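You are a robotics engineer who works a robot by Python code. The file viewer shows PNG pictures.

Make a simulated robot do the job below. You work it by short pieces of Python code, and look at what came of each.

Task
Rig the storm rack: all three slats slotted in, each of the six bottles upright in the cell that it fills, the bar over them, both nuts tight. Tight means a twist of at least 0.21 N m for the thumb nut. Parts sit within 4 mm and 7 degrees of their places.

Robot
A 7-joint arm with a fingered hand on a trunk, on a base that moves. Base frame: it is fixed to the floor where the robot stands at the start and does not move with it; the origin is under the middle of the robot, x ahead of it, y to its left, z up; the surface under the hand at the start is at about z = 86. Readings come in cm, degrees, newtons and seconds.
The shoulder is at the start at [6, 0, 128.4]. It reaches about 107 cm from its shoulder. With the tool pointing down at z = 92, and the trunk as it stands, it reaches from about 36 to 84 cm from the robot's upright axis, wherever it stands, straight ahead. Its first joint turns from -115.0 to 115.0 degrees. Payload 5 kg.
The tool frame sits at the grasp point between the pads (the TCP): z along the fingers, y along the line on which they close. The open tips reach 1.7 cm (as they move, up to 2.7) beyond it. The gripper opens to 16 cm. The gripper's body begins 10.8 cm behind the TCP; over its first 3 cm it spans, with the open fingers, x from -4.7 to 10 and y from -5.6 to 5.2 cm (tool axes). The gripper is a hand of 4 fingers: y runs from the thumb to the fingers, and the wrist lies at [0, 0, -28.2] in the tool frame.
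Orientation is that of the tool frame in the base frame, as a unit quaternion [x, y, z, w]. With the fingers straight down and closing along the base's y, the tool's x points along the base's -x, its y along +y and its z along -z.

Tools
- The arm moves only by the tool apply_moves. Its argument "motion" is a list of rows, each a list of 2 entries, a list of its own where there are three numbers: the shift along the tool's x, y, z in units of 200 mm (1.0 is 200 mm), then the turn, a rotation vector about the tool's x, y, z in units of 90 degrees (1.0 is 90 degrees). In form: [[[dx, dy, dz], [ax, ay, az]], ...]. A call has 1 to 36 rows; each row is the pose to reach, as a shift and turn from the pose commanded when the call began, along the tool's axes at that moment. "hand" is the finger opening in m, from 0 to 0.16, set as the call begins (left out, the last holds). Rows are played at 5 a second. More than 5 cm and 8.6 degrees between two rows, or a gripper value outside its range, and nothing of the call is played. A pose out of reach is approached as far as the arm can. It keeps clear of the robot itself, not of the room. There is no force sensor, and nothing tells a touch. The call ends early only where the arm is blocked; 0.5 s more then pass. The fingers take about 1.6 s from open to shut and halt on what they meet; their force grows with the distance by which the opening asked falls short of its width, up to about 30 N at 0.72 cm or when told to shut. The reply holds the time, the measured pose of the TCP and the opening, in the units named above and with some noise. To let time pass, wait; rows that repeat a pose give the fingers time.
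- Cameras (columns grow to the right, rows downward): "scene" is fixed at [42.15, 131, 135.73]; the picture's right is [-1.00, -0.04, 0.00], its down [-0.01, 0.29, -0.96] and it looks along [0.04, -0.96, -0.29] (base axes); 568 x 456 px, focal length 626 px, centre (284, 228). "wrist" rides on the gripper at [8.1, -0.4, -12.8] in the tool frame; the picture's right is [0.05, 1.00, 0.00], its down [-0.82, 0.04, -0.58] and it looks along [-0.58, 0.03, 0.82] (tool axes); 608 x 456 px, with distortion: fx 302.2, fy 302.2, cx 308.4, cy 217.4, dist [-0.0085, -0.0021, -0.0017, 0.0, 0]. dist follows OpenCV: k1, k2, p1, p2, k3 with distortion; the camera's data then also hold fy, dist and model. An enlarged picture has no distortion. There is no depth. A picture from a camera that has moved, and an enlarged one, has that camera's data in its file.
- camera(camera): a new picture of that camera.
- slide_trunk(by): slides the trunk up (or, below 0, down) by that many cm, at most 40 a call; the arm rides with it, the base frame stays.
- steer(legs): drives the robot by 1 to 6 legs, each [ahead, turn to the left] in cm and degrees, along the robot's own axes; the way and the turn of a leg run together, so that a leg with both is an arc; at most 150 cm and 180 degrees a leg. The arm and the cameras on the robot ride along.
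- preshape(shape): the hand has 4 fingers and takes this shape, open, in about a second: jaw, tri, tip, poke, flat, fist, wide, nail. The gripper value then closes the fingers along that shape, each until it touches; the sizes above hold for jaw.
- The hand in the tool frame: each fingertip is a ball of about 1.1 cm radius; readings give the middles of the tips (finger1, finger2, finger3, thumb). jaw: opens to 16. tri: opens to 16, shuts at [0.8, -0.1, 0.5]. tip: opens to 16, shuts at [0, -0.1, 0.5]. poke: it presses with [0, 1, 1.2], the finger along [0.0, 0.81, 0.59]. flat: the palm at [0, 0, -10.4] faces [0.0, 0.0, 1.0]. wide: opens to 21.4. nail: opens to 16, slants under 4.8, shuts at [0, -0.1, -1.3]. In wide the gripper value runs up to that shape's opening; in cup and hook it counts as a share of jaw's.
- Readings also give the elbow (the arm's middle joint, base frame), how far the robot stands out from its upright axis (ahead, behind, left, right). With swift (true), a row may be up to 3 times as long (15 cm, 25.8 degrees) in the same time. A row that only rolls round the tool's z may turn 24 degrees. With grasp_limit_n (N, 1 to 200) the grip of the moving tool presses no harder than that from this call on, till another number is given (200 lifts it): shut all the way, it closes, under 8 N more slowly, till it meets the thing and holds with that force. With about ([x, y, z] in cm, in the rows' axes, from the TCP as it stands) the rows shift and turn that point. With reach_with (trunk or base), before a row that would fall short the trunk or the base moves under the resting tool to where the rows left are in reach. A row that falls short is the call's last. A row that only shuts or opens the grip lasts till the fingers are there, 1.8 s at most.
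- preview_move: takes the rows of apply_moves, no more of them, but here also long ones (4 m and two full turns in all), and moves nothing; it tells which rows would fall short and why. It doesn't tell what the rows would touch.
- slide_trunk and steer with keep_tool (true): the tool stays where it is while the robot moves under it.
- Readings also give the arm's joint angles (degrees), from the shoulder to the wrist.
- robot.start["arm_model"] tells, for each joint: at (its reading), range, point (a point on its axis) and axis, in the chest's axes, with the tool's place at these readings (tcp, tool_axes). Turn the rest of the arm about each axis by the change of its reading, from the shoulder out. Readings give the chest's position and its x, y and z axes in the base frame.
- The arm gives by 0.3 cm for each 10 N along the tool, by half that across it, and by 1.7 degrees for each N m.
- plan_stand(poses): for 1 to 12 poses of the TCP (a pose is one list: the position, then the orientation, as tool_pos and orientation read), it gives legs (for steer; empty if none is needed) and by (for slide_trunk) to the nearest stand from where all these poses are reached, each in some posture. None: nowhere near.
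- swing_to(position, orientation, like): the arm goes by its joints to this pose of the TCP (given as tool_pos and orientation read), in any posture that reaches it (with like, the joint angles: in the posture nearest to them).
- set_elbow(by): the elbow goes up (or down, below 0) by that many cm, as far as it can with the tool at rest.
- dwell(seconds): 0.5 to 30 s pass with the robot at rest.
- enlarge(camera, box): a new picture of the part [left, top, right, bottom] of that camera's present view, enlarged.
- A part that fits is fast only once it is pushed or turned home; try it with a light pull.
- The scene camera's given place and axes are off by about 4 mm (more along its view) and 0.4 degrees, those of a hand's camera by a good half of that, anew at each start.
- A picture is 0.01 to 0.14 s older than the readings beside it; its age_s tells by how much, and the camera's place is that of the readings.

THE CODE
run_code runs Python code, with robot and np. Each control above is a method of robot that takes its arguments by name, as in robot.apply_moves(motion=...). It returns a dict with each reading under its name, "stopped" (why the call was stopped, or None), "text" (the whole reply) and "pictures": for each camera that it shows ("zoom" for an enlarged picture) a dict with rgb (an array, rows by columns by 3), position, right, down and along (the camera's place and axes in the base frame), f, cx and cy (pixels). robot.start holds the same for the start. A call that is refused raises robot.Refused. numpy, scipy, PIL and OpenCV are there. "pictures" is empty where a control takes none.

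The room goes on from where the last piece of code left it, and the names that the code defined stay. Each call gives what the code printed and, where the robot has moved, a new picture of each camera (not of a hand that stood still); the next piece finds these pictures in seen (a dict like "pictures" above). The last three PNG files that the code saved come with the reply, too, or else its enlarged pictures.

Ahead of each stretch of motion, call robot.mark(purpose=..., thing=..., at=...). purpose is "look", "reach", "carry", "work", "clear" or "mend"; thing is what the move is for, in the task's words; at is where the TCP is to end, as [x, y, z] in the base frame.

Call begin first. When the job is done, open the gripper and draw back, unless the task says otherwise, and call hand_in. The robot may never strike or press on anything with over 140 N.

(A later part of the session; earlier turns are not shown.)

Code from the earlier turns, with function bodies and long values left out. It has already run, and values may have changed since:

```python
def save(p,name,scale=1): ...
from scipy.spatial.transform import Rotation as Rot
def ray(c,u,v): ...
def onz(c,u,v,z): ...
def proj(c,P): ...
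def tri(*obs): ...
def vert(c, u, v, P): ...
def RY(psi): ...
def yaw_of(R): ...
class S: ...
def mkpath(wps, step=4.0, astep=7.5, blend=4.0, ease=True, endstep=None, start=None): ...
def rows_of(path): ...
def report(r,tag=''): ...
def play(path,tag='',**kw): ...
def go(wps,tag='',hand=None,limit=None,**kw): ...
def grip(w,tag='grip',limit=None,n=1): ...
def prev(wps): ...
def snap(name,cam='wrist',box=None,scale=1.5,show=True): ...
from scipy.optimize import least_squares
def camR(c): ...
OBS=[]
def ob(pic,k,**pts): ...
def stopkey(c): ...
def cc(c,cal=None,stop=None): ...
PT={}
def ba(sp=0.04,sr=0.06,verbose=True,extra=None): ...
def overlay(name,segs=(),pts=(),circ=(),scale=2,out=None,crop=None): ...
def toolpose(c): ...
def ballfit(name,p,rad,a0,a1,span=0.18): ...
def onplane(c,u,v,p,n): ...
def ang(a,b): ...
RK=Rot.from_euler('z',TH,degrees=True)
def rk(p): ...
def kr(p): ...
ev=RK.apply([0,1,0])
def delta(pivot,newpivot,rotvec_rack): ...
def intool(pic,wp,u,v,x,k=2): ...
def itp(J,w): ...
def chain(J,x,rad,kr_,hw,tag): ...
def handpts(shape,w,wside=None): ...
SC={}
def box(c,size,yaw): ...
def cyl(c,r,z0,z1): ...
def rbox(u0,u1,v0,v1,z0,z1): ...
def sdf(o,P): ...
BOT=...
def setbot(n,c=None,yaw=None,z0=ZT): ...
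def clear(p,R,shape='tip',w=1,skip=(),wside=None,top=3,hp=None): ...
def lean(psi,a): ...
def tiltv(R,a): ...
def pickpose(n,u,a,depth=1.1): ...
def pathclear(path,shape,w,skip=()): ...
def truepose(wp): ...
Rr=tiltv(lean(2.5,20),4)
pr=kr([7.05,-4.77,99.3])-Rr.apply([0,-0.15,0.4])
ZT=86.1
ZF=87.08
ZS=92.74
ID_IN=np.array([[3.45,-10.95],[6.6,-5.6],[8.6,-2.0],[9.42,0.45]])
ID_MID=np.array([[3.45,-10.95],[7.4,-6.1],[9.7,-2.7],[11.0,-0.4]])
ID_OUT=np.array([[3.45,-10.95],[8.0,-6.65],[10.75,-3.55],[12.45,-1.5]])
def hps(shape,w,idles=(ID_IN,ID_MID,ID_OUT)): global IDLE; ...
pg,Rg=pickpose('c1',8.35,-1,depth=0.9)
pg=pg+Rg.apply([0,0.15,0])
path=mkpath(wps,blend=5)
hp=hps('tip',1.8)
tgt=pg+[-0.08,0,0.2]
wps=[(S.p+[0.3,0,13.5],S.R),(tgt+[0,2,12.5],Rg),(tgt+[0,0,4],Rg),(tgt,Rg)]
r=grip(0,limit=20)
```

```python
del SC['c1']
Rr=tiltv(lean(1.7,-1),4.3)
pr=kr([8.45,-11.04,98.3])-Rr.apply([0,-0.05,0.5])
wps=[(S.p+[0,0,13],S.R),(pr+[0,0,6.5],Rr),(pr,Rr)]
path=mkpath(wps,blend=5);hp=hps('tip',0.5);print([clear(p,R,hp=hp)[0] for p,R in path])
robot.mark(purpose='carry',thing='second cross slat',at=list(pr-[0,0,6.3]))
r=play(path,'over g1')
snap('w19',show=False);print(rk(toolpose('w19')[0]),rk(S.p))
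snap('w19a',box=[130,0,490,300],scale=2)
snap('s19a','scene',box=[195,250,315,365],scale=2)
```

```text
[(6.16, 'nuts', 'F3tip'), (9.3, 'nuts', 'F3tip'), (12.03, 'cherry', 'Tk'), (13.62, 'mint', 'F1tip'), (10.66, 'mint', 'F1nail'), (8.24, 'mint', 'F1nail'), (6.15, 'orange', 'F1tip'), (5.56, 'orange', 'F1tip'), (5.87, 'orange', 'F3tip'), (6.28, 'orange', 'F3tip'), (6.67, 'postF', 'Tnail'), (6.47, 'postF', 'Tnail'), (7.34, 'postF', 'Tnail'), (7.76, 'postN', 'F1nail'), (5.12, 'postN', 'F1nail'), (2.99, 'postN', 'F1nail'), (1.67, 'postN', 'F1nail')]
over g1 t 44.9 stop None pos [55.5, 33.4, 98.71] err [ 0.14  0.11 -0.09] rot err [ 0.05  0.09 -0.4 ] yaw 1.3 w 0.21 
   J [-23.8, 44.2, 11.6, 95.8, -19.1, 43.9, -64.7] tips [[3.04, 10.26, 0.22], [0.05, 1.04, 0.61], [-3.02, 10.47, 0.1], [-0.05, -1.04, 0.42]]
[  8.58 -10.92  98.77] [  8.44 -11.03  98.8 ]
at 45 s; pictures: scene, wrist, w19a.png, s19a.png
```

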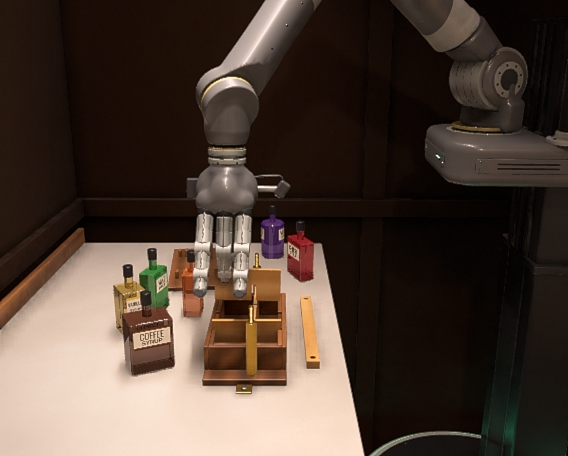

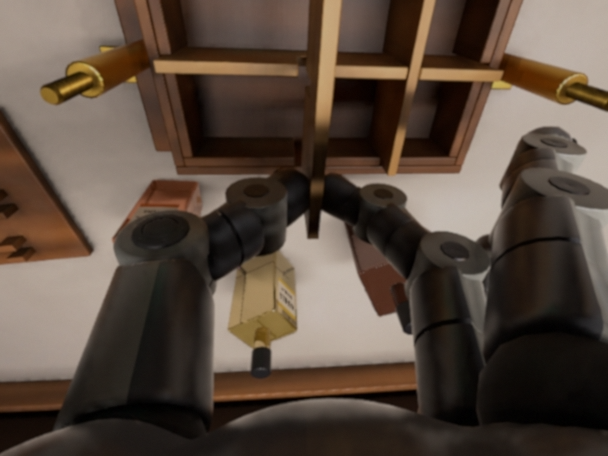

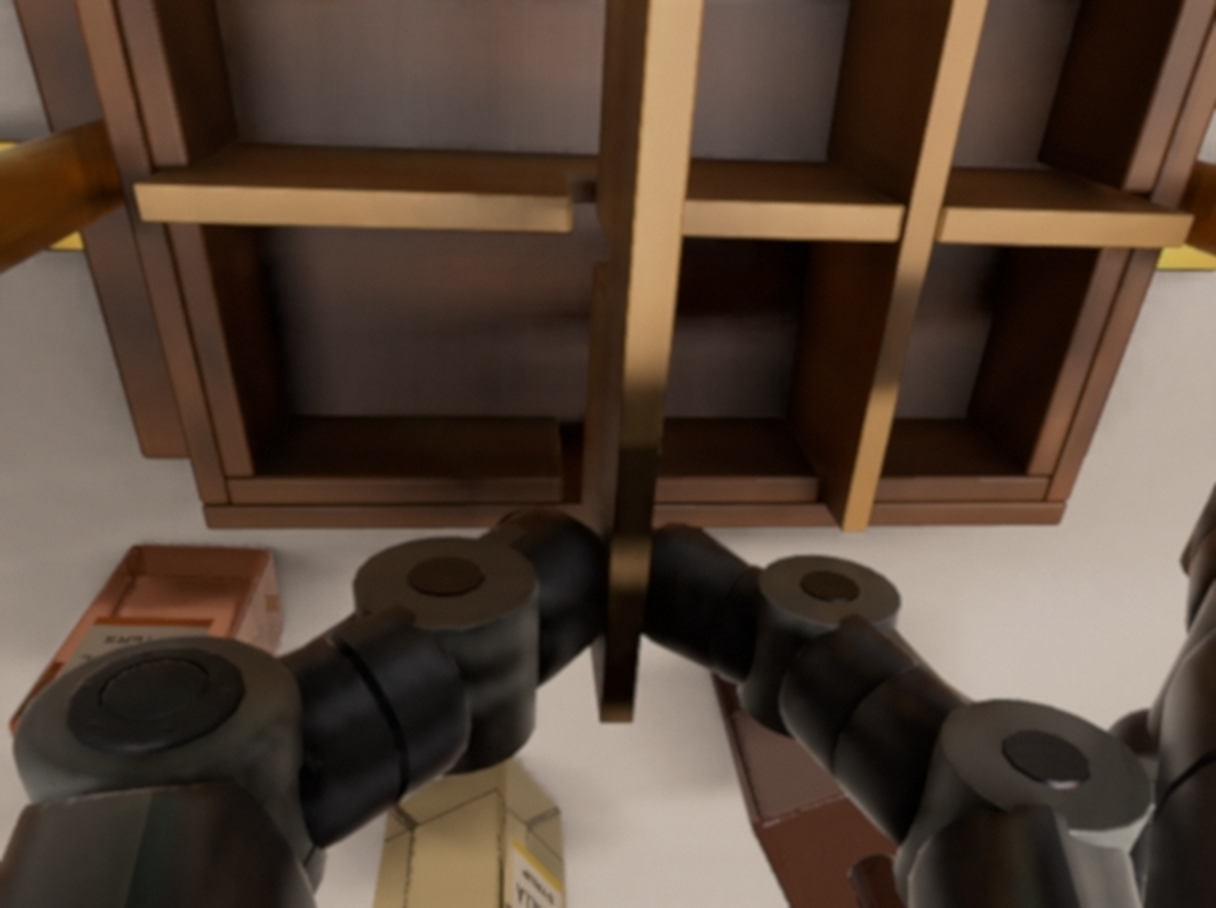

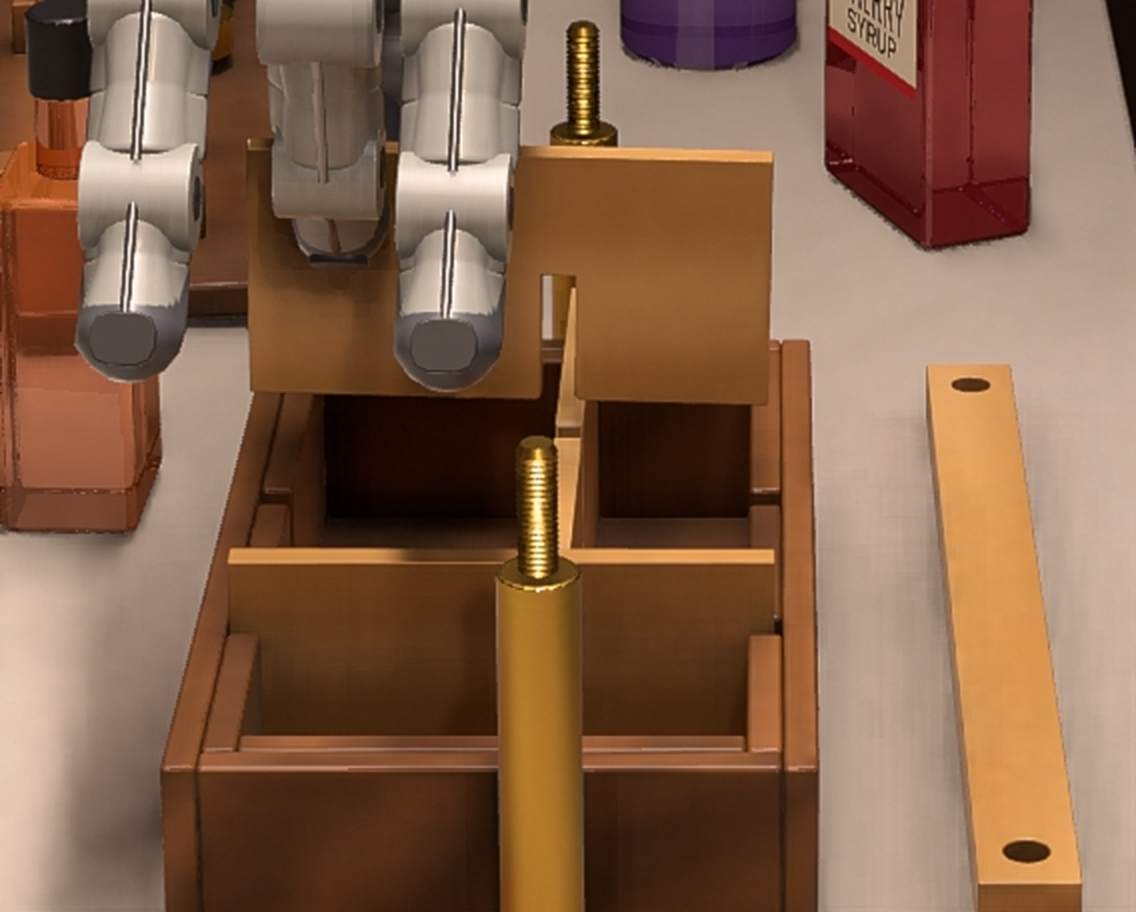

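```python
ob('w19a',2,farL=(205,528),nearL=(1062,523),inNL=(1027,477),gl1a=(560,478),R1f=(570,214),Rnear=(1189,230))
snap('w19b',box=[0,0,608,456],show=False)
ob('w19',1,postF=(49,94),vacap=(260,372))
ba(sp=0.07,sr=0.08,verbose=False);O=PT['inNR'].copy();O[2]=0
def fitbody(x0,pts,lines,extra=None):
    # x: centre (rack frame), rotvec deg ; pts: (pic,local,u,v,k); lines: (pic,localA,localB,u,v,k)
    def W(x,l): return kr(x[:3]+Rot.from_rotvec(x[3:6],degrees=True).apply(l(x) if callable(l) else l))
    def res(x):
        o=[]
        for pic,l,u,v,k in pts:
            c=cc(pic);o+=list((proj(c,W(x,l))[0]-[u/k,v/k]))
        for pic,a,b,u,v,k in lines:
            c=cc(pic);A,B=proj(c,[W(x,a),W(x,b)]);d=(B-A)/np.linalg.norm(B-A);q=np.array([u/k,v/k])-A;o.append(d[0]*q[1]-d[1]*q[0])
        if extra: o+=list(extra(x))
        return np.array(o)
    s_=least_squares(res,x0);print('res',s_.fun.round(1));return s_.x
def C(a,b,c): return lambda x:np.array([a*x[6]/2,b*0.28,c*x[7]/2])
pts=[('w19a',C(1,-1,1),601,721,2),('w19a',C(1,1,1),633,721,2),('s19a',C(-1,1,1),773,163,2),('s19a',C(1,1,1),247,148,2),('s19a',C(-1,1,-1),767,404,2),('s19a',C(1,1,-1),251,391,2)]
lines=[('w19a',C(-1,-1,1),C(1,-1,1),649,0,2),('w19a',C(-1,1,1),C(1,1,1),704,0,2),('w19a',C(-1,-1,-1),C(1,-1,-1),606,0,2),('w19a',C(-1,-1,-1),C(1,-1,-1),593,264,2),('w19a',C(-1,-1,-1),C(1,-1,-1),583,480,2)]
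x=fitbody([4.9,-11,96,0,0,0,11.05,5.6],pts,lines);print(x)
s19=cc('s19a');print('notch',[rk(onplane(s19,u/2,v/2,kr([0,x[1]+.28,0]),ev)) for u,v in[(541,398),(575,399)]],'long',[rk(onplane(s19,u/2,v/2,kr([0,-11.45,0]),ev)) for u,v in[(557,428),(582,428)]])
for n in ['gr1b','gr1a','gl1b','gl1a','R1f','R1n']: print(n,rk(PT[n]))
```

```text
cost 62.152279049790955 n 178 
wrist [-0.21  0.09  0.37 -0.03  0.   -0.2 ] [0.05 0.09 0.14 0.09 0.09 0.08] 
scene [-0.02 -0.31 -0.27  0.04  0.21 -0.01] [0.15 0.21 0.25 0.09 0.07 0.09]
big [('w12a', 'gr1a', array([ 3., -0.])), ('w12a', 'gr1b', array([-5.2, -0.4]))]
res [-0.3 -0.2  0.2 -0.3 -0.2 -0.5  0.   0.   0.2  0.3 -0.5 -0.3  0.8 -0.7 -0.2  0.1  0.1]
[  5.05 -10.73  96.55  -0.63  -1.18  -1.31  11.03   5.53]
notch [array([  4.42, -10.45,  93.78]), array([  3.7 , -10.45,  93.76])] long [array([  4.14, -11.45,  92.65]), array([  3.6 , -11.45,  92.65])]
gr1b [ -0.05 -10.6   91.24]
gr1a [ -0.06 -11.42  91.18]
gl1b [  9.92 -10.69  91.2 ]
gl1a [  9.91 -11.49  91.17]
R1f [  3.85 -11.48  93.13]
R1n [  3.85 -10.76  92.97]
at 45 s; pictures: 118_zoom.png
```

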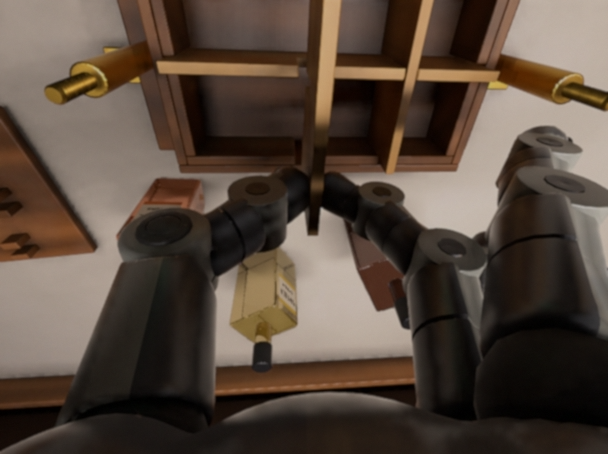

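```python
OBS[:]=[o for o in OBS if not(o[1] in('R1f','R1n','Rnear','R2f') or (o[0]=='w12a' and o[1]=='gr1b'))]
ba(sp=0.07,sr=0.08,verbose=False);O=PT['inNR'].copy();O[2]=0
x=fitbody(x,pts,lines);print(x)
w=cc('w19a');print('notch far',rk(onz(w,570/2,214/2,92.72)),'gl1a',rk(onz(w,560/2,478/2,91.2)),'x2 end',rk(onz(w,854/2,530/2,92.72)),'long ends',rk(onz(w,139/2,203/2,92.72)),rk(onz(w,1189/2,230/2,92.72)))
for n in ['gr1b','gr1a','gl1b','gl1a']: print(n,rk(PT[n]))
def align(x,tgt):
    D=Rot.from_rotvec(RK.apply(x[3:6]),degrees=True).inv()
    return kr(tgt)+D.apply(S.p-kr(x[:3])),D*S.R
p1,R1=align(x,[4.92,-11.06,95.8])
r=go([(p1,R1)],'square',step=1.0)
snap('w20',show=False);print(rk(toolpose('w20')[0]),rk(S.p))
snap('w20a',box=[130,0,490,300],scale=2)
snap('s20a','scene',box=[195,250,315,365],scale=2)
```

```text
cost 44.90725134150885 n 170 
wrist [-0.17  0.11  0.42 -0.   -0.04 -0.21] [0.05 0.09 0.14 0.09 0.09 0.08] 
scene [-0.05 -0.35 -0.14  0.01  0.22 -0.02] [0.16 0.21 0.25 0.09 0.07 0.1 ]
big []
res [-0.3 -0.2  0.2 -0.4 -0.2 -0.5 -0.1 -0.1  0.2  0.3 -0.5 -0.3  0.8 -0.7 -0.2  0.1  0.1]
[  5.05 -10.72  96.56  -0.68  -1.15  -1.39  11.02   5.53]
notch far [  3.92 -11.4   92.72] gl1a [  9.93 -11.5   91.2 ] x2 end [10.54 -4.68 92.72] long ends [  3.9  -19.09  92.72] [ 3.96  0.72 92.72]
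gr1b [ -0.06 -10.66  91.21]
gr1a [ -0.06 -11.44  91.16]
gl1b [  9.92 -10.73  91.19]
gl1a [  9.9  -11.51  91.17]
square t 45.7 stop None pos [55.29, 32.99, 97.83] err [-0.   -0.02 -0.15] rot err [-0.04 -0.11 -0.14] yaw 2.9 w 0.21 
   J [-22.0, 45.3, 12.8, 95.7, -18.7, 43.7, -67.3] tips [[3.04, 10.26, 0.22], [0.05, 1.04, 0.61], [-3.02, 10.47, 0.1], [-0.05, -1.04, 0.42]]
[  8.53 -11.26  97.83] [  8.33 -11.31  97.98]
at 46 s; pictures: scene, wrist, w20a.png, s20a.png
```

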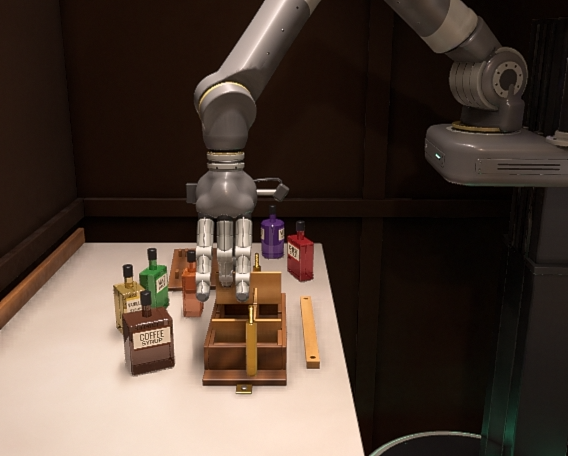

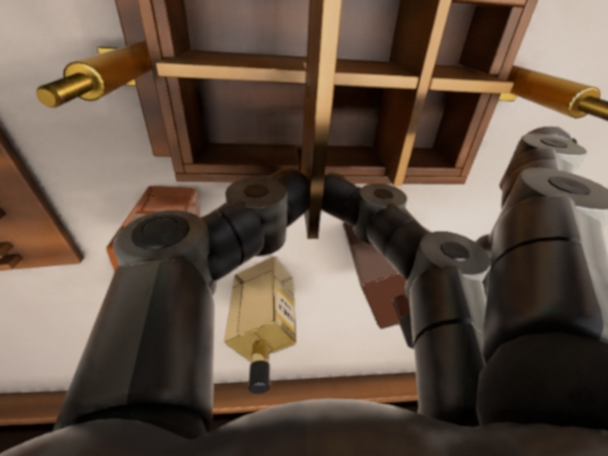

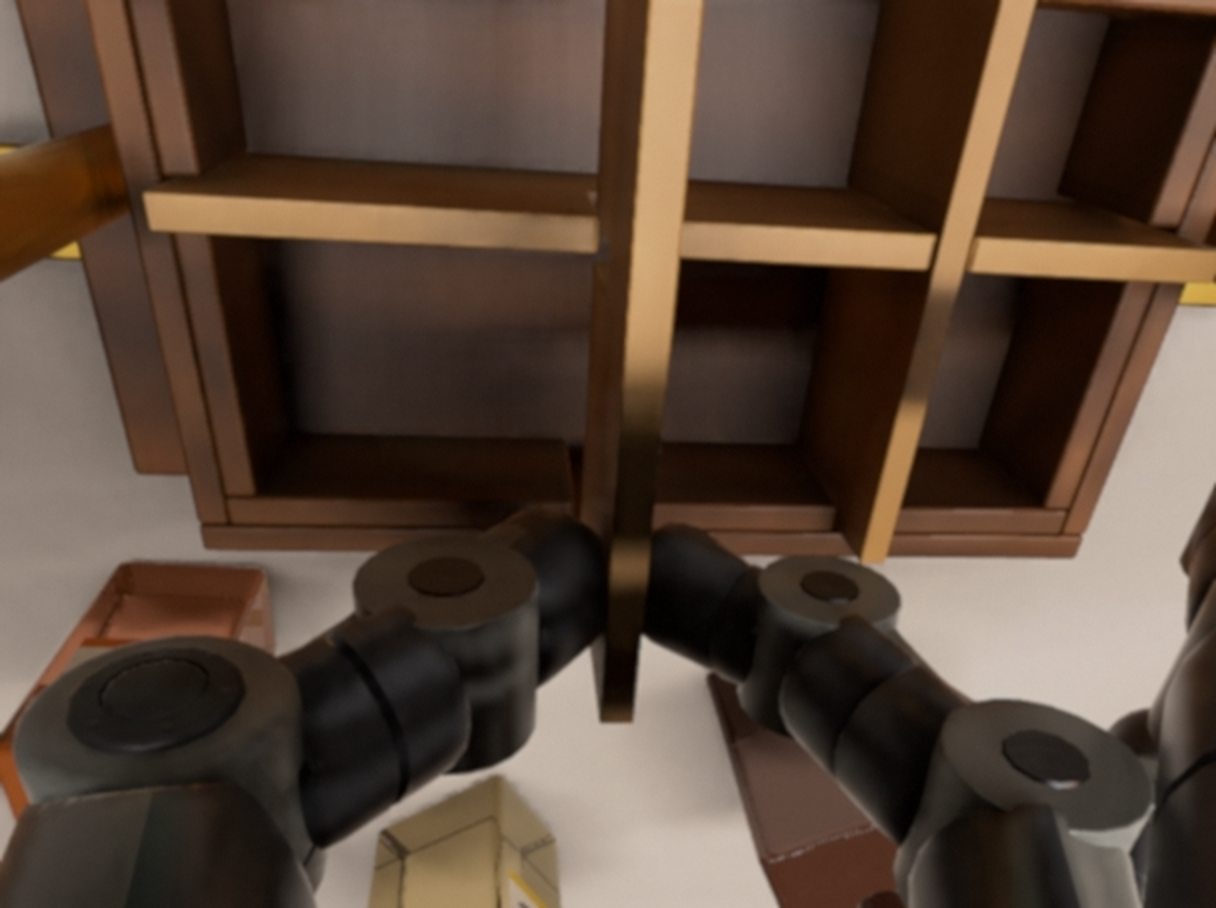

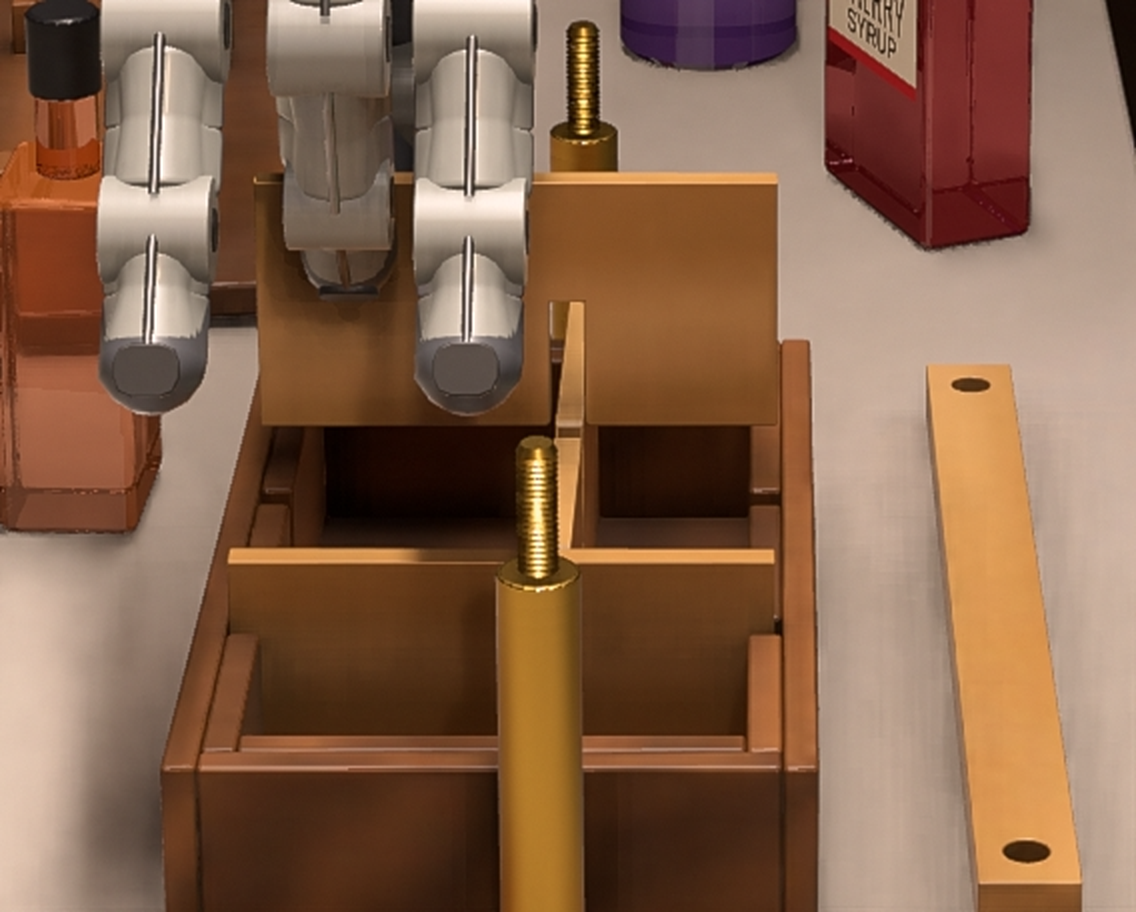

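```python
ob('w20a',2,farL=(204,548),nearL=(1077,556),inNL=(1046,508))
ba(sp=0.07,sr=0.08,verbose=False);O=PT['inNR'].copy();O[2]=0
pts=[('w20a',C(1,-1,1),601,721,2),('w20a',C(1,1,1),633,721,2),('s20a',C(-1,1,1),778,184,2),('s20a',C(1,1,1),254,182,2),('s20a',C(-1,1,-1),776,425,2),('s20a',C(1,1,-1),263,425,2)]
lines=[('w20a',)+l[1:] for l in lines]
x=fitbody(x,pts,lines);print(x)
w=cc('w20a');print('notch far',rk(onz(w,597/2,235/2,92.72)),'gl1a',rk(onz(w,574/2,501/2,91.2)),'long end',rk(onz(w,147/2,212/2,92.72)))
snap('w20b',box=[270,30,350,200],scale=2)
```

```text
cost 45.765414042914806 n 173 
wrist [-0.17  0.11  0.38 -0.02 -0.04 -0.2 ] [0.05 0.09 0.13 0.08 0.09 0.08] 
scene [-0.07 -0.36 -0.18  0.02  0.22 -0.01] [0.15 0.2  0.25 0.09 0.07 0.09]
big []
res [-0.3 -0.3  0.2 -0.4 -0.2 -0.6  0.2 -0.1  0.2  0.2 -0.9 -0.2  0.8 -0.6 -0.2  0.1  0.1]
[  4.91 -11.19  95.76   0.11  -0.22   0.15  11.03   5.55]
notch far [  3.96 -11.4   92.72] gl1a [  9.91 -11.48  91.2 ] long end [  3.93 -19.11  92.72]
at 46 s; pictures: w20b.png
```

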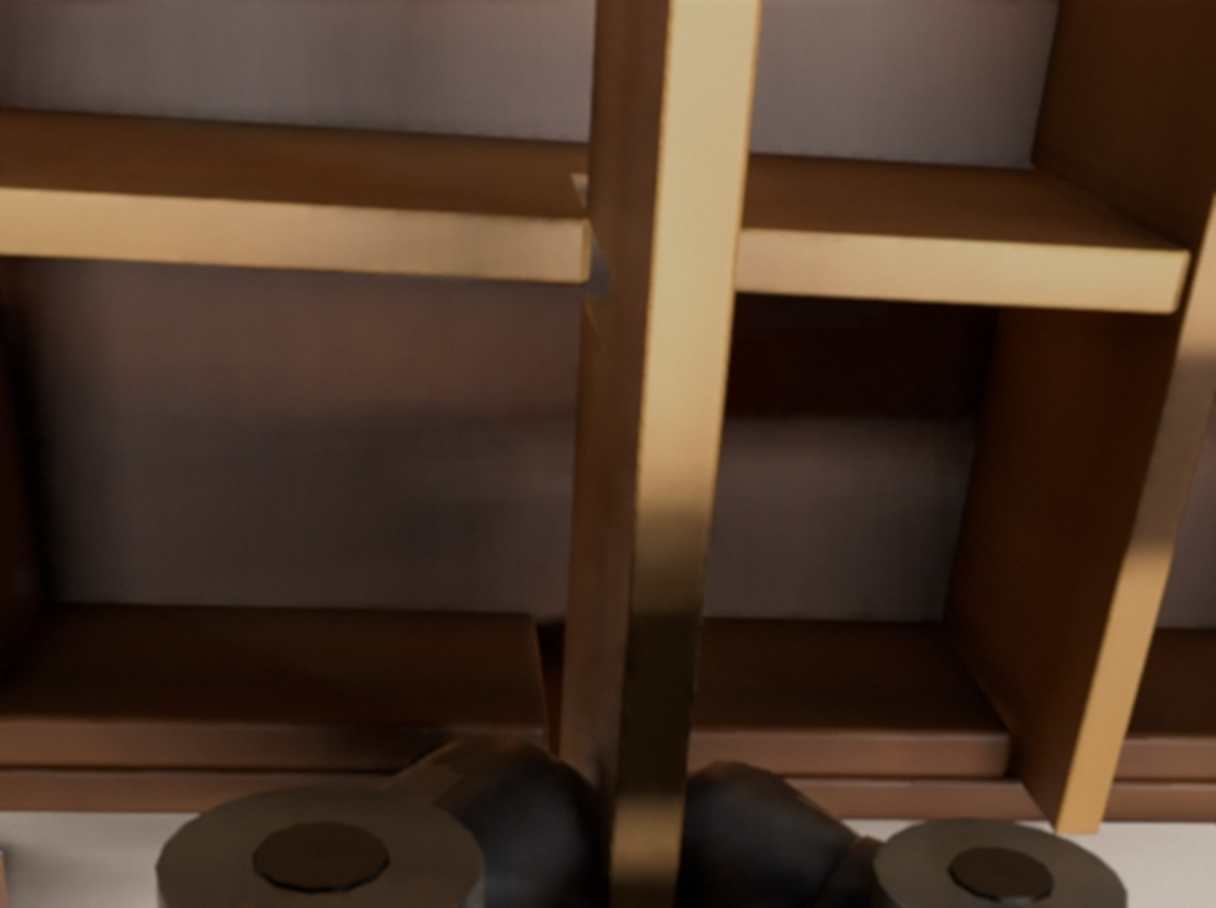

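```python
tp,tR=truepose('w20');piv=tp+tR.apply([0,0,0.5]);print(rk(piv))
hp=hps('tip',0.5,(ID_IN,ID_MID));hq=hps('tip',1.6,(ID_IN,ID_MID,ID_OUT))
for yw in (0,-4):
    D=Rot.from_euler('z',yw,degrees=True)
    print(yw,[clear(piv+D.apply(tp-piv)-[0,0,z],D*tR,hp=hp)[0] for z in (0,2.4,4,5.85)],clear(piv+D.apply(tp-piv)-[0,0,5.85],D*tR,hp=hq))
p0=S.p+RK.apply([0.0,0.13,0])
r=play([(p0+[0,0,-0.05],S.R),(p0+[0,0,-0.3],S.R),(p0+[0,0,-1.1],S.R),(p0+[0,0,-1.9],S.R),(p0+[0,0,-2.5],S.R)],'enter')
snap('w21',show=False)
snap('w21a',box=[130,0,490,300],scale=2)
snap('s21a','scene',box=[195,250,315,365],scale=2)
```

```text
[  8.42 -11.28  97.35]
0 [(1.53, 'postN', 'F1nail'), (1.21, 'postN', 'F1nail'), (0.88, 'long', 'F1tip'), (0.12, 'walls', 'F3tip')] [(0.12, 'walls', 'F3tip'), (0.15, 'postN', 'F1nail'), (0.17, 'long', 'F1tip')]
-4 [(1.94, 'postN', 'F1nail'), (1.59, 'postN', 'F1nail'), (1.14, 'walls', 'F2nail'), (0.31, 'walls', 'F2tip')] [(0.28, 'walls', 'F2tip'), (0.82, 'long', 'F1tip'), (0.84, 'postN', 'F1tip')]
enter t 47.1 stop None pos [55.33, 33.2, 95.27] err [ 0.04  0.06 -0.21] rot err [-0.05  0.11 -0.01] yaw 3.0 w 0.21 
   J [-22.4, 48.2, 12.5, 95.0, -18.8, 41.4, -66.5] tips [[3.04, 10.26, 0.22], [0.05, 1.04, 0.61], [-3.02, 10.47, 0.1], [-0.02, -1.0, 0.31]]
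at 47 s; pictures: scene, wrist, w21a.png, s21a.png
```

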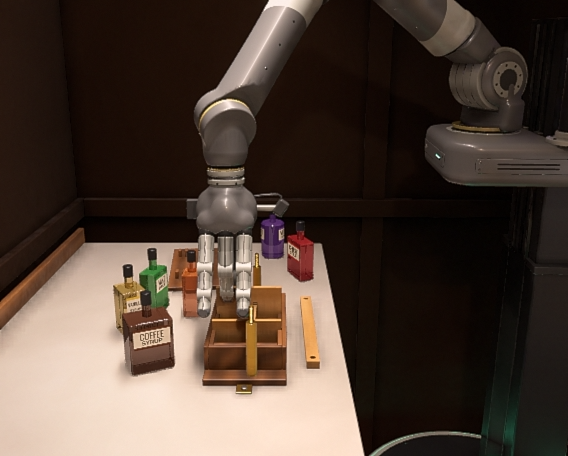

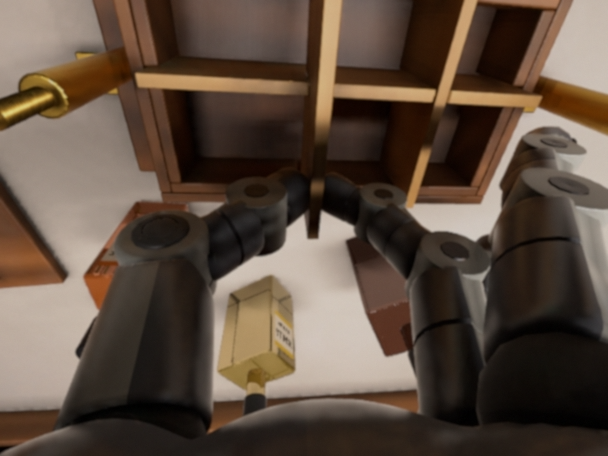

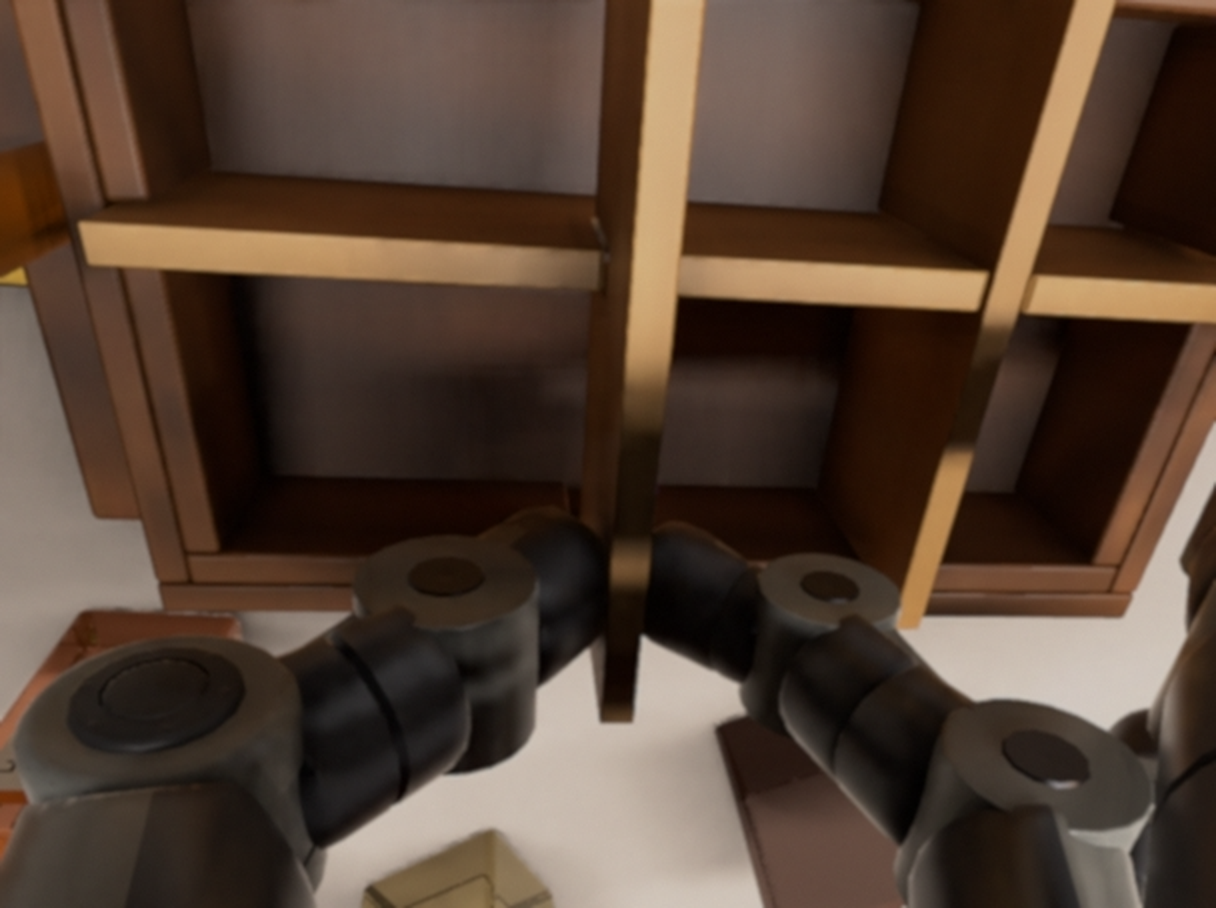

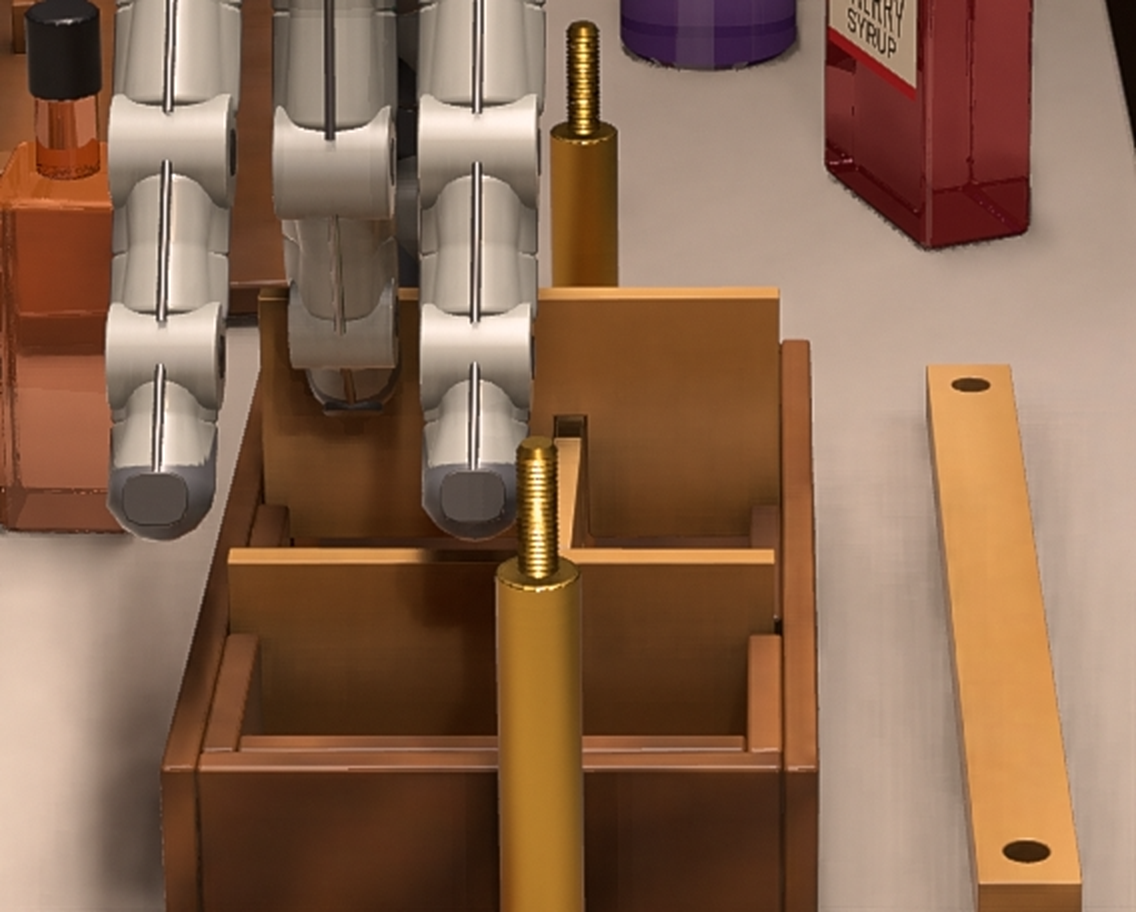

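```python
s21=cc('s21a');top=rk(onplane(s21,779/2,299/2,kr([0,-10.78,0]),ev));print(top)
dzt=top[2]-92.72+0.12
p0,Rb=S.p+RK.apply([0.03,0,0]),S.R;pivc=p0+S.R.apply([0,0,0.48])
path=[]
for f,yw in [(.12,0),(.3,-0.5),(.5,-2),(.68,-3.5),(.84,-4),(.95,-4),(1,-4)]:
    D=Rot.from_euler('z',yw,degrees=True);path.append((pivc+D.apply(p0-pivc)-[0,0,f*dzt],D*Rb))
r=play(path,'home')
snap('w22',show=False)
snap('s22a','scene',box=[195,260,315,375],scale=2)
```

```text
[ -0.65 -10.78  95.94]
home t 48.9 stop None pos [55.43, 33.13, 92.12] err [ 0.12 -0.01 -0.02] rot err [-0.05  0.06  0.09] yaw -0.9 w 0.21 
   J [-23.7, 51.5, 11.0, 94.2, -17.6, 38.0, -61.9] tips [[3.0, 10.78, -0.1], [0.05, 1.04, 0.61], [-3.02, 10.47, 0.1], [-0.02, -1.0, 0.31]]
at 49 s; pictures: scene, wrist, s22a.png
```

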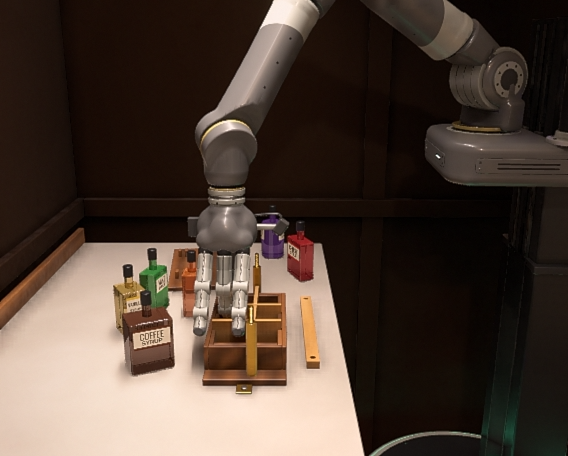

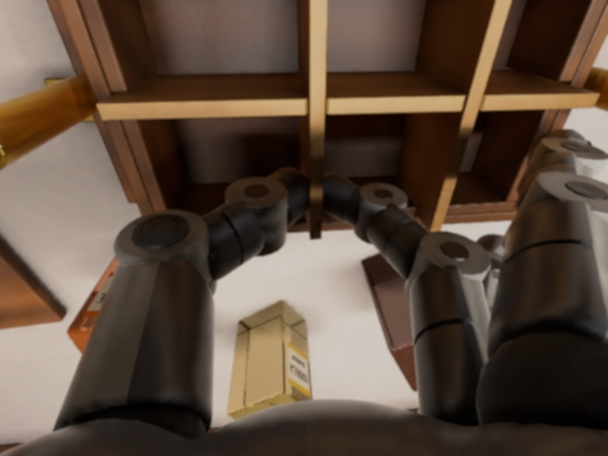

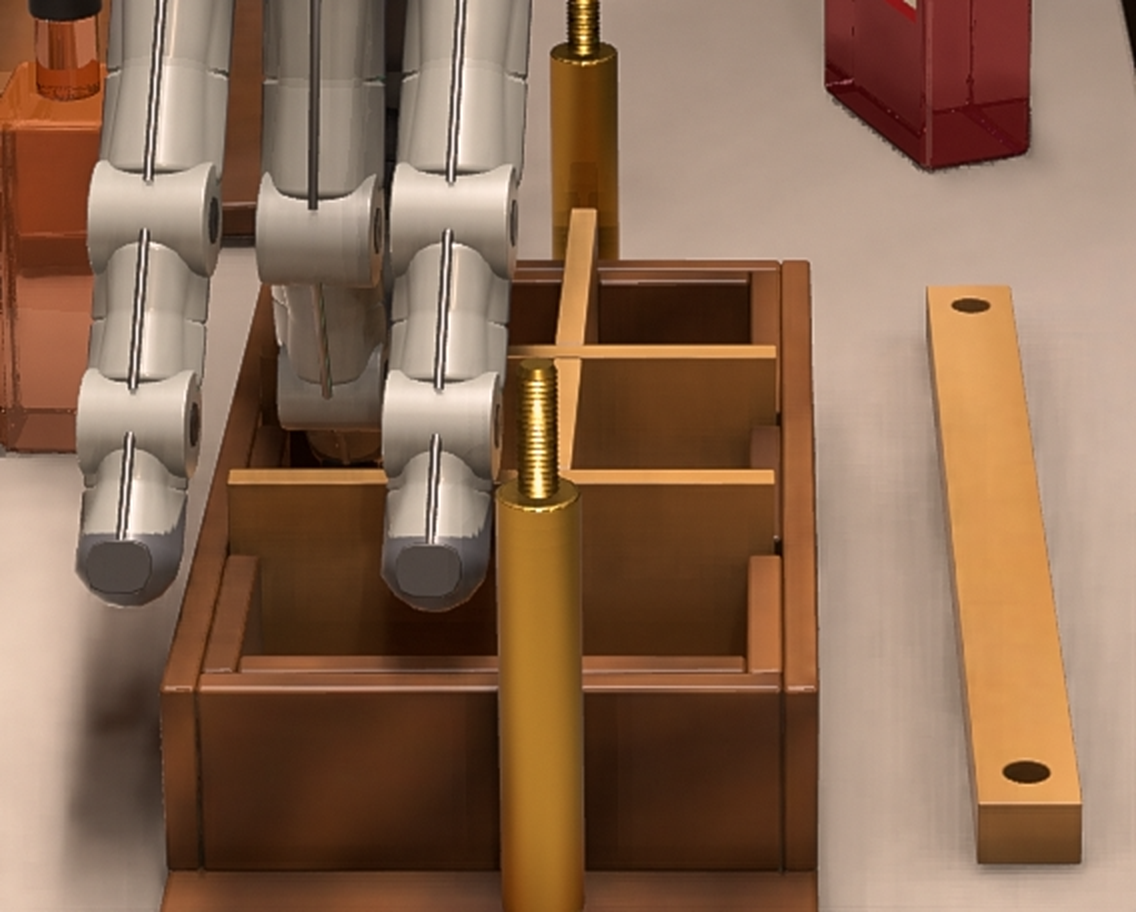

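```python
SC['x1']=[rbox(-.6,10.5,-11.35,-10.79,ZF,ZS)]
def botsegs(c,size,yaw,z0,h=8.25):
    R=Rot.from_euler('z',yaw,degrees=True);P=[np.array([c[0],c[1],z0])+R.apply([a*size[0]/2,b*size[1]/2,0]) for a,b in[(-1,-1),(1,-1),(1,1),(-1,1)]]
    up=np.array([0,0,h]);return [(P[i],P[(i+1)%4]) for i in range(4)]+[(P[i]+up,P[(i+1)%4]+up) for i in range(4)]+[(p,p+up) for p in P]
def fitbot(n,obs):
    b=BOT[n]
    def corners(x):
        R=Rot.from_euler('z',x[2],degrees=True)
        return np.array([np.array([x[0],x[1],z])+R.apply([a*x[3]/2,c*x[4]/2,0]) for z in (ZT,x[5]) for a,c in[(-1,-1),(1,-1),(1,1),(-1,1)]])
    x=np.array([*b['c'],b['yaw'],*b['size'],94.35])
    for it in range(2):
        idx=[np.linalg.norm(proj(cc(p),corners(x))-[u/k,v/k],axis=1).argmin() for p,k,u,v in obs]
        f=lambda x:np.concatenate([proj(cc(p),corners(x)[j])[0]-[u/k,v/k] for (p,k,u,v),j in zip(obs,idx)])
        s_=least_squares(f,x,loss='soft_l1');x=s_.x
    print(n,x,'rms %.1f'%np.sqrt(np.mean(s_.fun**2)),idx);return x
def L_(p,k,pts): return [(p,k,*q) for q in pts]
FB={}
FB['coffee']=fitbot('coffee',L_('w4c',2,[(737,218),(1110,82),(748,448),(590,177),(855,65),(610,352)])+L_('g',1.5,[(278,424),(489,386),(449,324),(239,362),(290,661),(498,620)]))
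FB['vanilla']=fitbot('vanilla',L_('w8b',2,[(755,268),(1011,164),(781,518),(557,193),(742,102),(591,391)])+L_('g',1.5,[(198,222),(243,266),(308,200)]))
FB['orange']=fitbot('orange',L_('w8b',2,[(207,586),(349,596),(156,750),(133,450),(93,585)])+L_('g',1.5,[(533,175),(622,176),(632,138),(540,376),(626,376)]))
FB['mint']=fitbot('mint',L_('w8b',2,[(578,624),(698,680),(437,817),(440,492),(334,660)])+L_('g',1.5,[(325,163),(401,175),(461,124)]))
FB['cherry']=fitbot('cherry',L_('e',1.5,[(306,160),(563,60),(563,178),(318,273),(202,145),(212,230)])+L_('w8c',2,[(85,382),(291,503),(252,170),(341,308)])+L_('h',1.5,[(444,297),(632,347),(541,358),(535,621),(628,607),(444,552)]))
for n in ['cocap','vacap','orcap','chcap','vcap']: print(n,PT[n])
```

```text
coffee [67.03 42.22 27.27  6.74  5.09 94.47] rms 1.7 [np.int64(7), np.int64(6), np.int64(4), np.int64(3), np.int64(2), np.int64(0), np.int64(6), np.int64(7), np.int64(4), np.int64(5), np.int64(2), np.int64(3)]
vanilla [73.06 30.59 34.27  4.01  5.13 94.42] rms 1.3 [np.int64(7), np.int64(6), np.int64(4), np.int64(3), np.int64(2), np.int64(0), np.int64(5), np.int64(6), np.int64(4)]
orange [63.52 22.38  2.27  3.13  3.94 94.39] rms 1.6 [np.int64(7), np.int64(6), np.int64(4), np.int64(3), np.int64(0), np.int64(6), np.int64(7), np.int64(4), np.int64(2), np.int64(3)]
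mint [ 71.06  21.54 -12.2    3.1    5.05  94.39] rms 2.3 [np.int64(7), np.int64(6), np.int64(4), np.int64(3), np.int64(0), np.int64(6), np.int64(7), np.int64(4)]
cherry [ 43.53   1.73 -64.28   6.7    3.04  94.37] rms 1.4 [np.int64(5), np.int64(4), np.int64(7), np.int64(6), np.int64(1), np.int64(2), np.int64(4), np.int64(6), np.int64(3), np.int64(2), np.int64(6), np.int64(4), np.int64(7), np.int64(3), np.int64(0), np.int64(2)]
cocap [66.94 42.28 98.6 ]
vacap [72.97 30.66 98.55]
orcap [63.42 22.51 98.52]
chcap [43.48  1.74 98.39]
vcap [ 50.25 -11.55  98.32]
at 49 s; pictures: none, as the robot has not moved
```

```python
for n,cap in dict(coffee='cocap',vanilla='vacap',orange='orcap',cherry='chcap').items():
    x=FB[n];BOT[n].update(c=(x[:2]+PT[cap][:2])/2,yaw=x[2],size=(x[3]+.1,x[4]+.1))
x=FB['mint'];BOT['mint'].update(c=x[:2]+[-.04,.04],yaw=x[2],size=(x[3]+.1,x[4]+.1))
BOT['violet']['c']=PT['vcap'][:2]
CELL=dict(cherry=(1.78,-15.0),coffee=(7.03,-15.0),mint=(1.78,-7.93),violet=(7.03,-7.93),orange=(1.78,-2.24),vanilla=(7.03,-2.24))
DY=dict(coffee=92.5-FB['coffee'][2],cherry=-87.5-FB['cherry'][2],mint=2.5-FB['mint'][2],orange=2.5-FB['orange'][2],vanilla=92.5-FB['vanilla'][2],violet=0)
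print(DY)
for n in BOT: setbot(n,z0=ZT)
hc=hps('tip',1.8,(ID_IN,ID_MID));ho=hps('tip',3.4,(ID_OUT,))
def cl2(p,R,n): return min(clear(p,R,hp=hc,skip=[n])[0],clear(p,R,hp=ho,skip=[n])[0])
def table(order):
    for n in BOT: setbot(n,z0=ZT)
    for n in order:
        out=[]
        for psi in range(-180,91,15):
            a=cl2([*BOT[n]['c'],97.95],RY(psi),n);b=cl2(kr([*CELL[n],98.95]),RY(psi+DY[n]),n);out.append('%d:%.1f/%.1f'%(psi,a[0],b[0]))
        print(n,' '.join(out))
        setbot(n,kr([*CELL[n],0])[:2],BOT[n]['yaw']+DY[n],ZF)
    for n in BOT: setbot(n,z0=ZT)
table(['coffee','cherry','violet','mint','vanilla','orange'])
```

```text
{'coffee': np.float64(65.22681467524532), 'cherry': np.float64(-23.21569836894392), 'mint': np.float64(14.701820847653105), 'orange': np.float64(0.2264861127800999), 'vanilla': np.float64(58.231077407349375), 'violet': 0}
coffee -180:1.1/-0.2 -165:-0.4/0.3 -150:0.7/2.7 -135:-0.5/3.4 -120:2.0/2.5 -105:3.7/2.0 -90:5.8/2.1 -75:7.5/2.1 -60:7.7/2.5 -45:8.0/3.5 -30:8.4/4.2 -15:7.7/4.2 0:6.7/4.2 15:6.1/4.2 30:6.2/4.2 45:4.8/3.0 60:2.7/1.7 75:3.9/1.3 90:2.7/1.6
cherry -180:2.0/1.9 -165:0.4/1.9 -150:1.2/1.2 -135:0.6/1.2 -120:3.2/1.2 -105:5.2/1.4 -90:7.5/0.3 -75:9.8/-0.5 -60:9.8/-0.7 -45:8.6/-0.2 -30:8.0/0.9 -15:8.3/1.6 0:8.1/1.9 15:7.5/2.1 30:7.6/1.7 45:7.6/1.7 60:8.5/1.7 75:9.6/1.2 90:9.8/0.2
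violet -180:9.8/0.5 -165:9.8/0.5 -150:9.8/0.7 -135:9.8/1.8 -120:8.8/2.4 -105:8.3/2.8 -90:8.5/3.4 -75:8.4/3.0 -60:8.5/2.5 -45:8.5/2.1 -30:9.4/1.9 -15:9.8/1.1 0:9.8/-0.4 15:9.8/0.8 30:9.8/-0.1 45:9.8/0.3 60:9.8/2.3 75:9.8/2.8 90:9.8/3.2
mint -180:3.1/-0.8 -165:3.5/-0.4 -150:3.9/0.1 -135:2.7/-1.1 -120:1.8/-0.2 -105:1.6/-0.7 -90:1.7/-0.4 -75:1.7/0.4 -60:2.3/1.5 -45:0.3/-0.4 -30:-1.5/0.5 -15:0.6/0.3 0:-1.0/-0.2 15:-0.5/1.5 30:1.6/1.7 45:1.2/0.7 60:0.0/0.1 75:0.4/-0.3 90:0.5/-0.1
vanilla -180:4.5/1.4 -165:6.7/2.1 -150:8.9/3.0 -135:9.3/2.7 -120:8.7/1.8 -105:8.0/1.8 -90:7.3/1.1 -75:6.1/0.2 -60:5.7/0.1 -45:5.8/0.2 -30:5.9/0.4 -15:6.7/0.8 0:8.0/1.1 15:8.7/2.1 30:8.1/2.7 45:5.8/1.1 60:4.7/-0.2 75:3.9/0.5 90:3.2/-0.1
orange -180:5.8/-0.4 -165:5.1/-0.7 -150:4.5/-0.2 -135:4.1/0.2 -120:3.9/-0.2 -105:4.0/-0.2 -90:4.4/-0.7 -75:5.0/-0.4 -60:5.6/0.4 -45:6.3/0.9 -30:6.9/0.5 -15:5.6/0.2 0:3.3/0.1 15:1.4/0.2 30:-0.4/0.6 45:-0.7/1.7 60:-0.2/0.7 75:-0.8/0.1 90:1.1/-0.3
at 49 s; pictures: none, as the robot has not moved
```

```python
import itertools
names=list(CELL);PS=list(range(-120,76,10))
Hall=(np.concatenate([hc[0],ho[0]]),hc[1]+ho[1])
def dmin(p,R,os_):
    P=np.array(p)+R.apply(Hall[0][:,:3]);return (np.min([sdf(o,P) for o in os_],0)-Hall[0][:,3]).min()
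ONT={};INR={}
for n in names:
    setbot(n,kr([*CELL[n],0])[:2],BOT[n]['yaw']+DY[n],ZF);INR[n]=SC[n];setbot(n,z0=ZT);ONT[n]=SC[n]
stat=sum([SC[k] for k in SC if k not in names],[])
TB={}
for n in names:
    for psi in PS:
        for tag,(p,R) in dict(pick=([*BOT[n]['c'],98.05],RY(psi)),place=(kr([*CELL[n],99.05]),RY(psi+DY[n]))).items():
            TB[n,psi,tag]=dict(s=dmin(p,R,stat),**{m+'T':dmin(p,R,ONT[m]) for m in names if m!=n},**{m+'R':dmin(p,R,INR[m]) for m in names if m!=n})
best=[]
for order in itertools.permutations(names):
    cur={-1.0:(0,[])}
    for j,n in enumerate(order):
        keys=['s']+[m+'R' for m in order[:j]]+[m+'T' for m in order[j+1:]];nxt={}
        for psi in PS:
            if psi+DY[n]>80 or psi>50: continue
            c=min(min(TB[n,psi,t][k] for k in keys) for t in('pick','place'))
            if c<0.8: continue
            pen=max(0,2.0-c)*60
            b=min(((v[0]+abs(e-psi)+pen,v[1]) for e,v in cur.items()),default=None)
            if b: nxt[psi+DY[n]]=(b[0],b[1]+[(n,psi,round(c,1))])
        cur=nxt
    if cur: best.append(min(cur.values()))
best.sort()
for b in best[:12]: print(round(b[0]),b[1])
```

```text
171 [('cherry', 0, np.float64(3.1)), ('violet', -20, np.float64(2.6)), ('coffee', -20, np.float64(1.8)), ('vanilla', 20, np.float64(2.5)), ('orange', 20, np.float64(1.2)), ('mint', 30, np.float64(1.7))]
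171 [('violet', -20, np.float64(2.6)), ('coffee', -20, np.float64(1.9)), ('vanilla', 20, np.float64(2.5)), ('cherry', 50, np.float64(1.8)), ('orange', 20, np.float64(1.2)), ('mint', 30, np.float64(1.7))]
172 [('cherry', -30, np.float64(4.3)), ('mint', -60, np.float64(2.0)), ('orange', -100, np.float64(2.8)), ('coffee', -100, np.float64(2.0)), ('vanilla', -70, np.float64(2.2)), ('violet', -40, np.float64(1.7))]
172 [('mint', -60, np.float64(2.0)), ('cherry', -70, np.float64(2.3)), ('orange', -100, np.float64(2.8)), ('coffee', -100, np.float64(2.0)), ('vanilla', -70, np.float64(2.2)), ('violet', -40, np.float64(1.7))]
178 [('cherry', -30, np.float64(4.3)), ('mint', -60, np.float64(2.0)), ('orange', -90, np.float64(2.6)), ('coffee', -90, np.float64(2.1)), ('violet', -30, np.float64(1.9)), ('vanilla', -10, np.float64(0.9))]
178 [('mint', -60, np.float64(2.0)), ('cherry', -60, np.float64(3.8)), ('orange', -90, np.float64(2.6)), ('coffee', -90, np.float64(2.1)), ('violet', -30, np.float64(1.9)), ('vanilla', -10, np.float64(0.9))]
179 [('violet', -20, np.float64(2.6)), ('coffee', -20, np.float64(1.9)), ('cherry', 40, np.float64(1.7)), ('vanilla', 20, np.float64(2.5)), ('orange', 20, np.float64(1.2)), ('mint', 30, np.float64(1.7))]
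184 [('cherry', -70, np.float64(2.3)), ('coffee', -100, np.float64(2.0)), ('mint', -60, np.float64(2.0)), ('orange', -90, np.float64(2.6)), ('vanilla', -90, np.float64(1.8)), ('violet', -40, np.float64(1.7))]
184 [('cherry', -30, np.float64(4.3)), ('mint', -60, np.float64(2.0)), ('coffee', -100, np.float64(2.0)), ('orange', -90, np.float64(2.6)), ('vanilla', -90, np.float64(1.8)), ('violet', -40, np.float64(1.7))]
184 [('cherry', -30, np.float64(4.3)), ('mint', -60, np.float64(2.0)), ('orange', -90, np.float64(2.6)), ('vanilla', -90, np.float64(1.8)), ('coffee', -100, np.float64(2.0)), ('violet', -40, np.float64(1.7))]
184 [('coffee', -50, np.float64(3.1)), ('cherry', 10, np.float64(2.2)), ('mint', -60, np.float64(2.0)), ('orange', -90, np.float64(2.6)), ('vanilla', -90, np.float64(1.8)), ('violet', -40, np.float64(1.7))]
184 [('mint', -60, np.float64(2.0)), ('cherry', -70, np.float64(2.3)), ('coffee', -100, np.float64(2.0)), ('orange', -90, np.float64(2.6)), ('vanilla', -90, np.float64(1.8)), ('violet', -40, np.float64(1.7))]
at 49 s; pictures: none, as the robot has not moved
```

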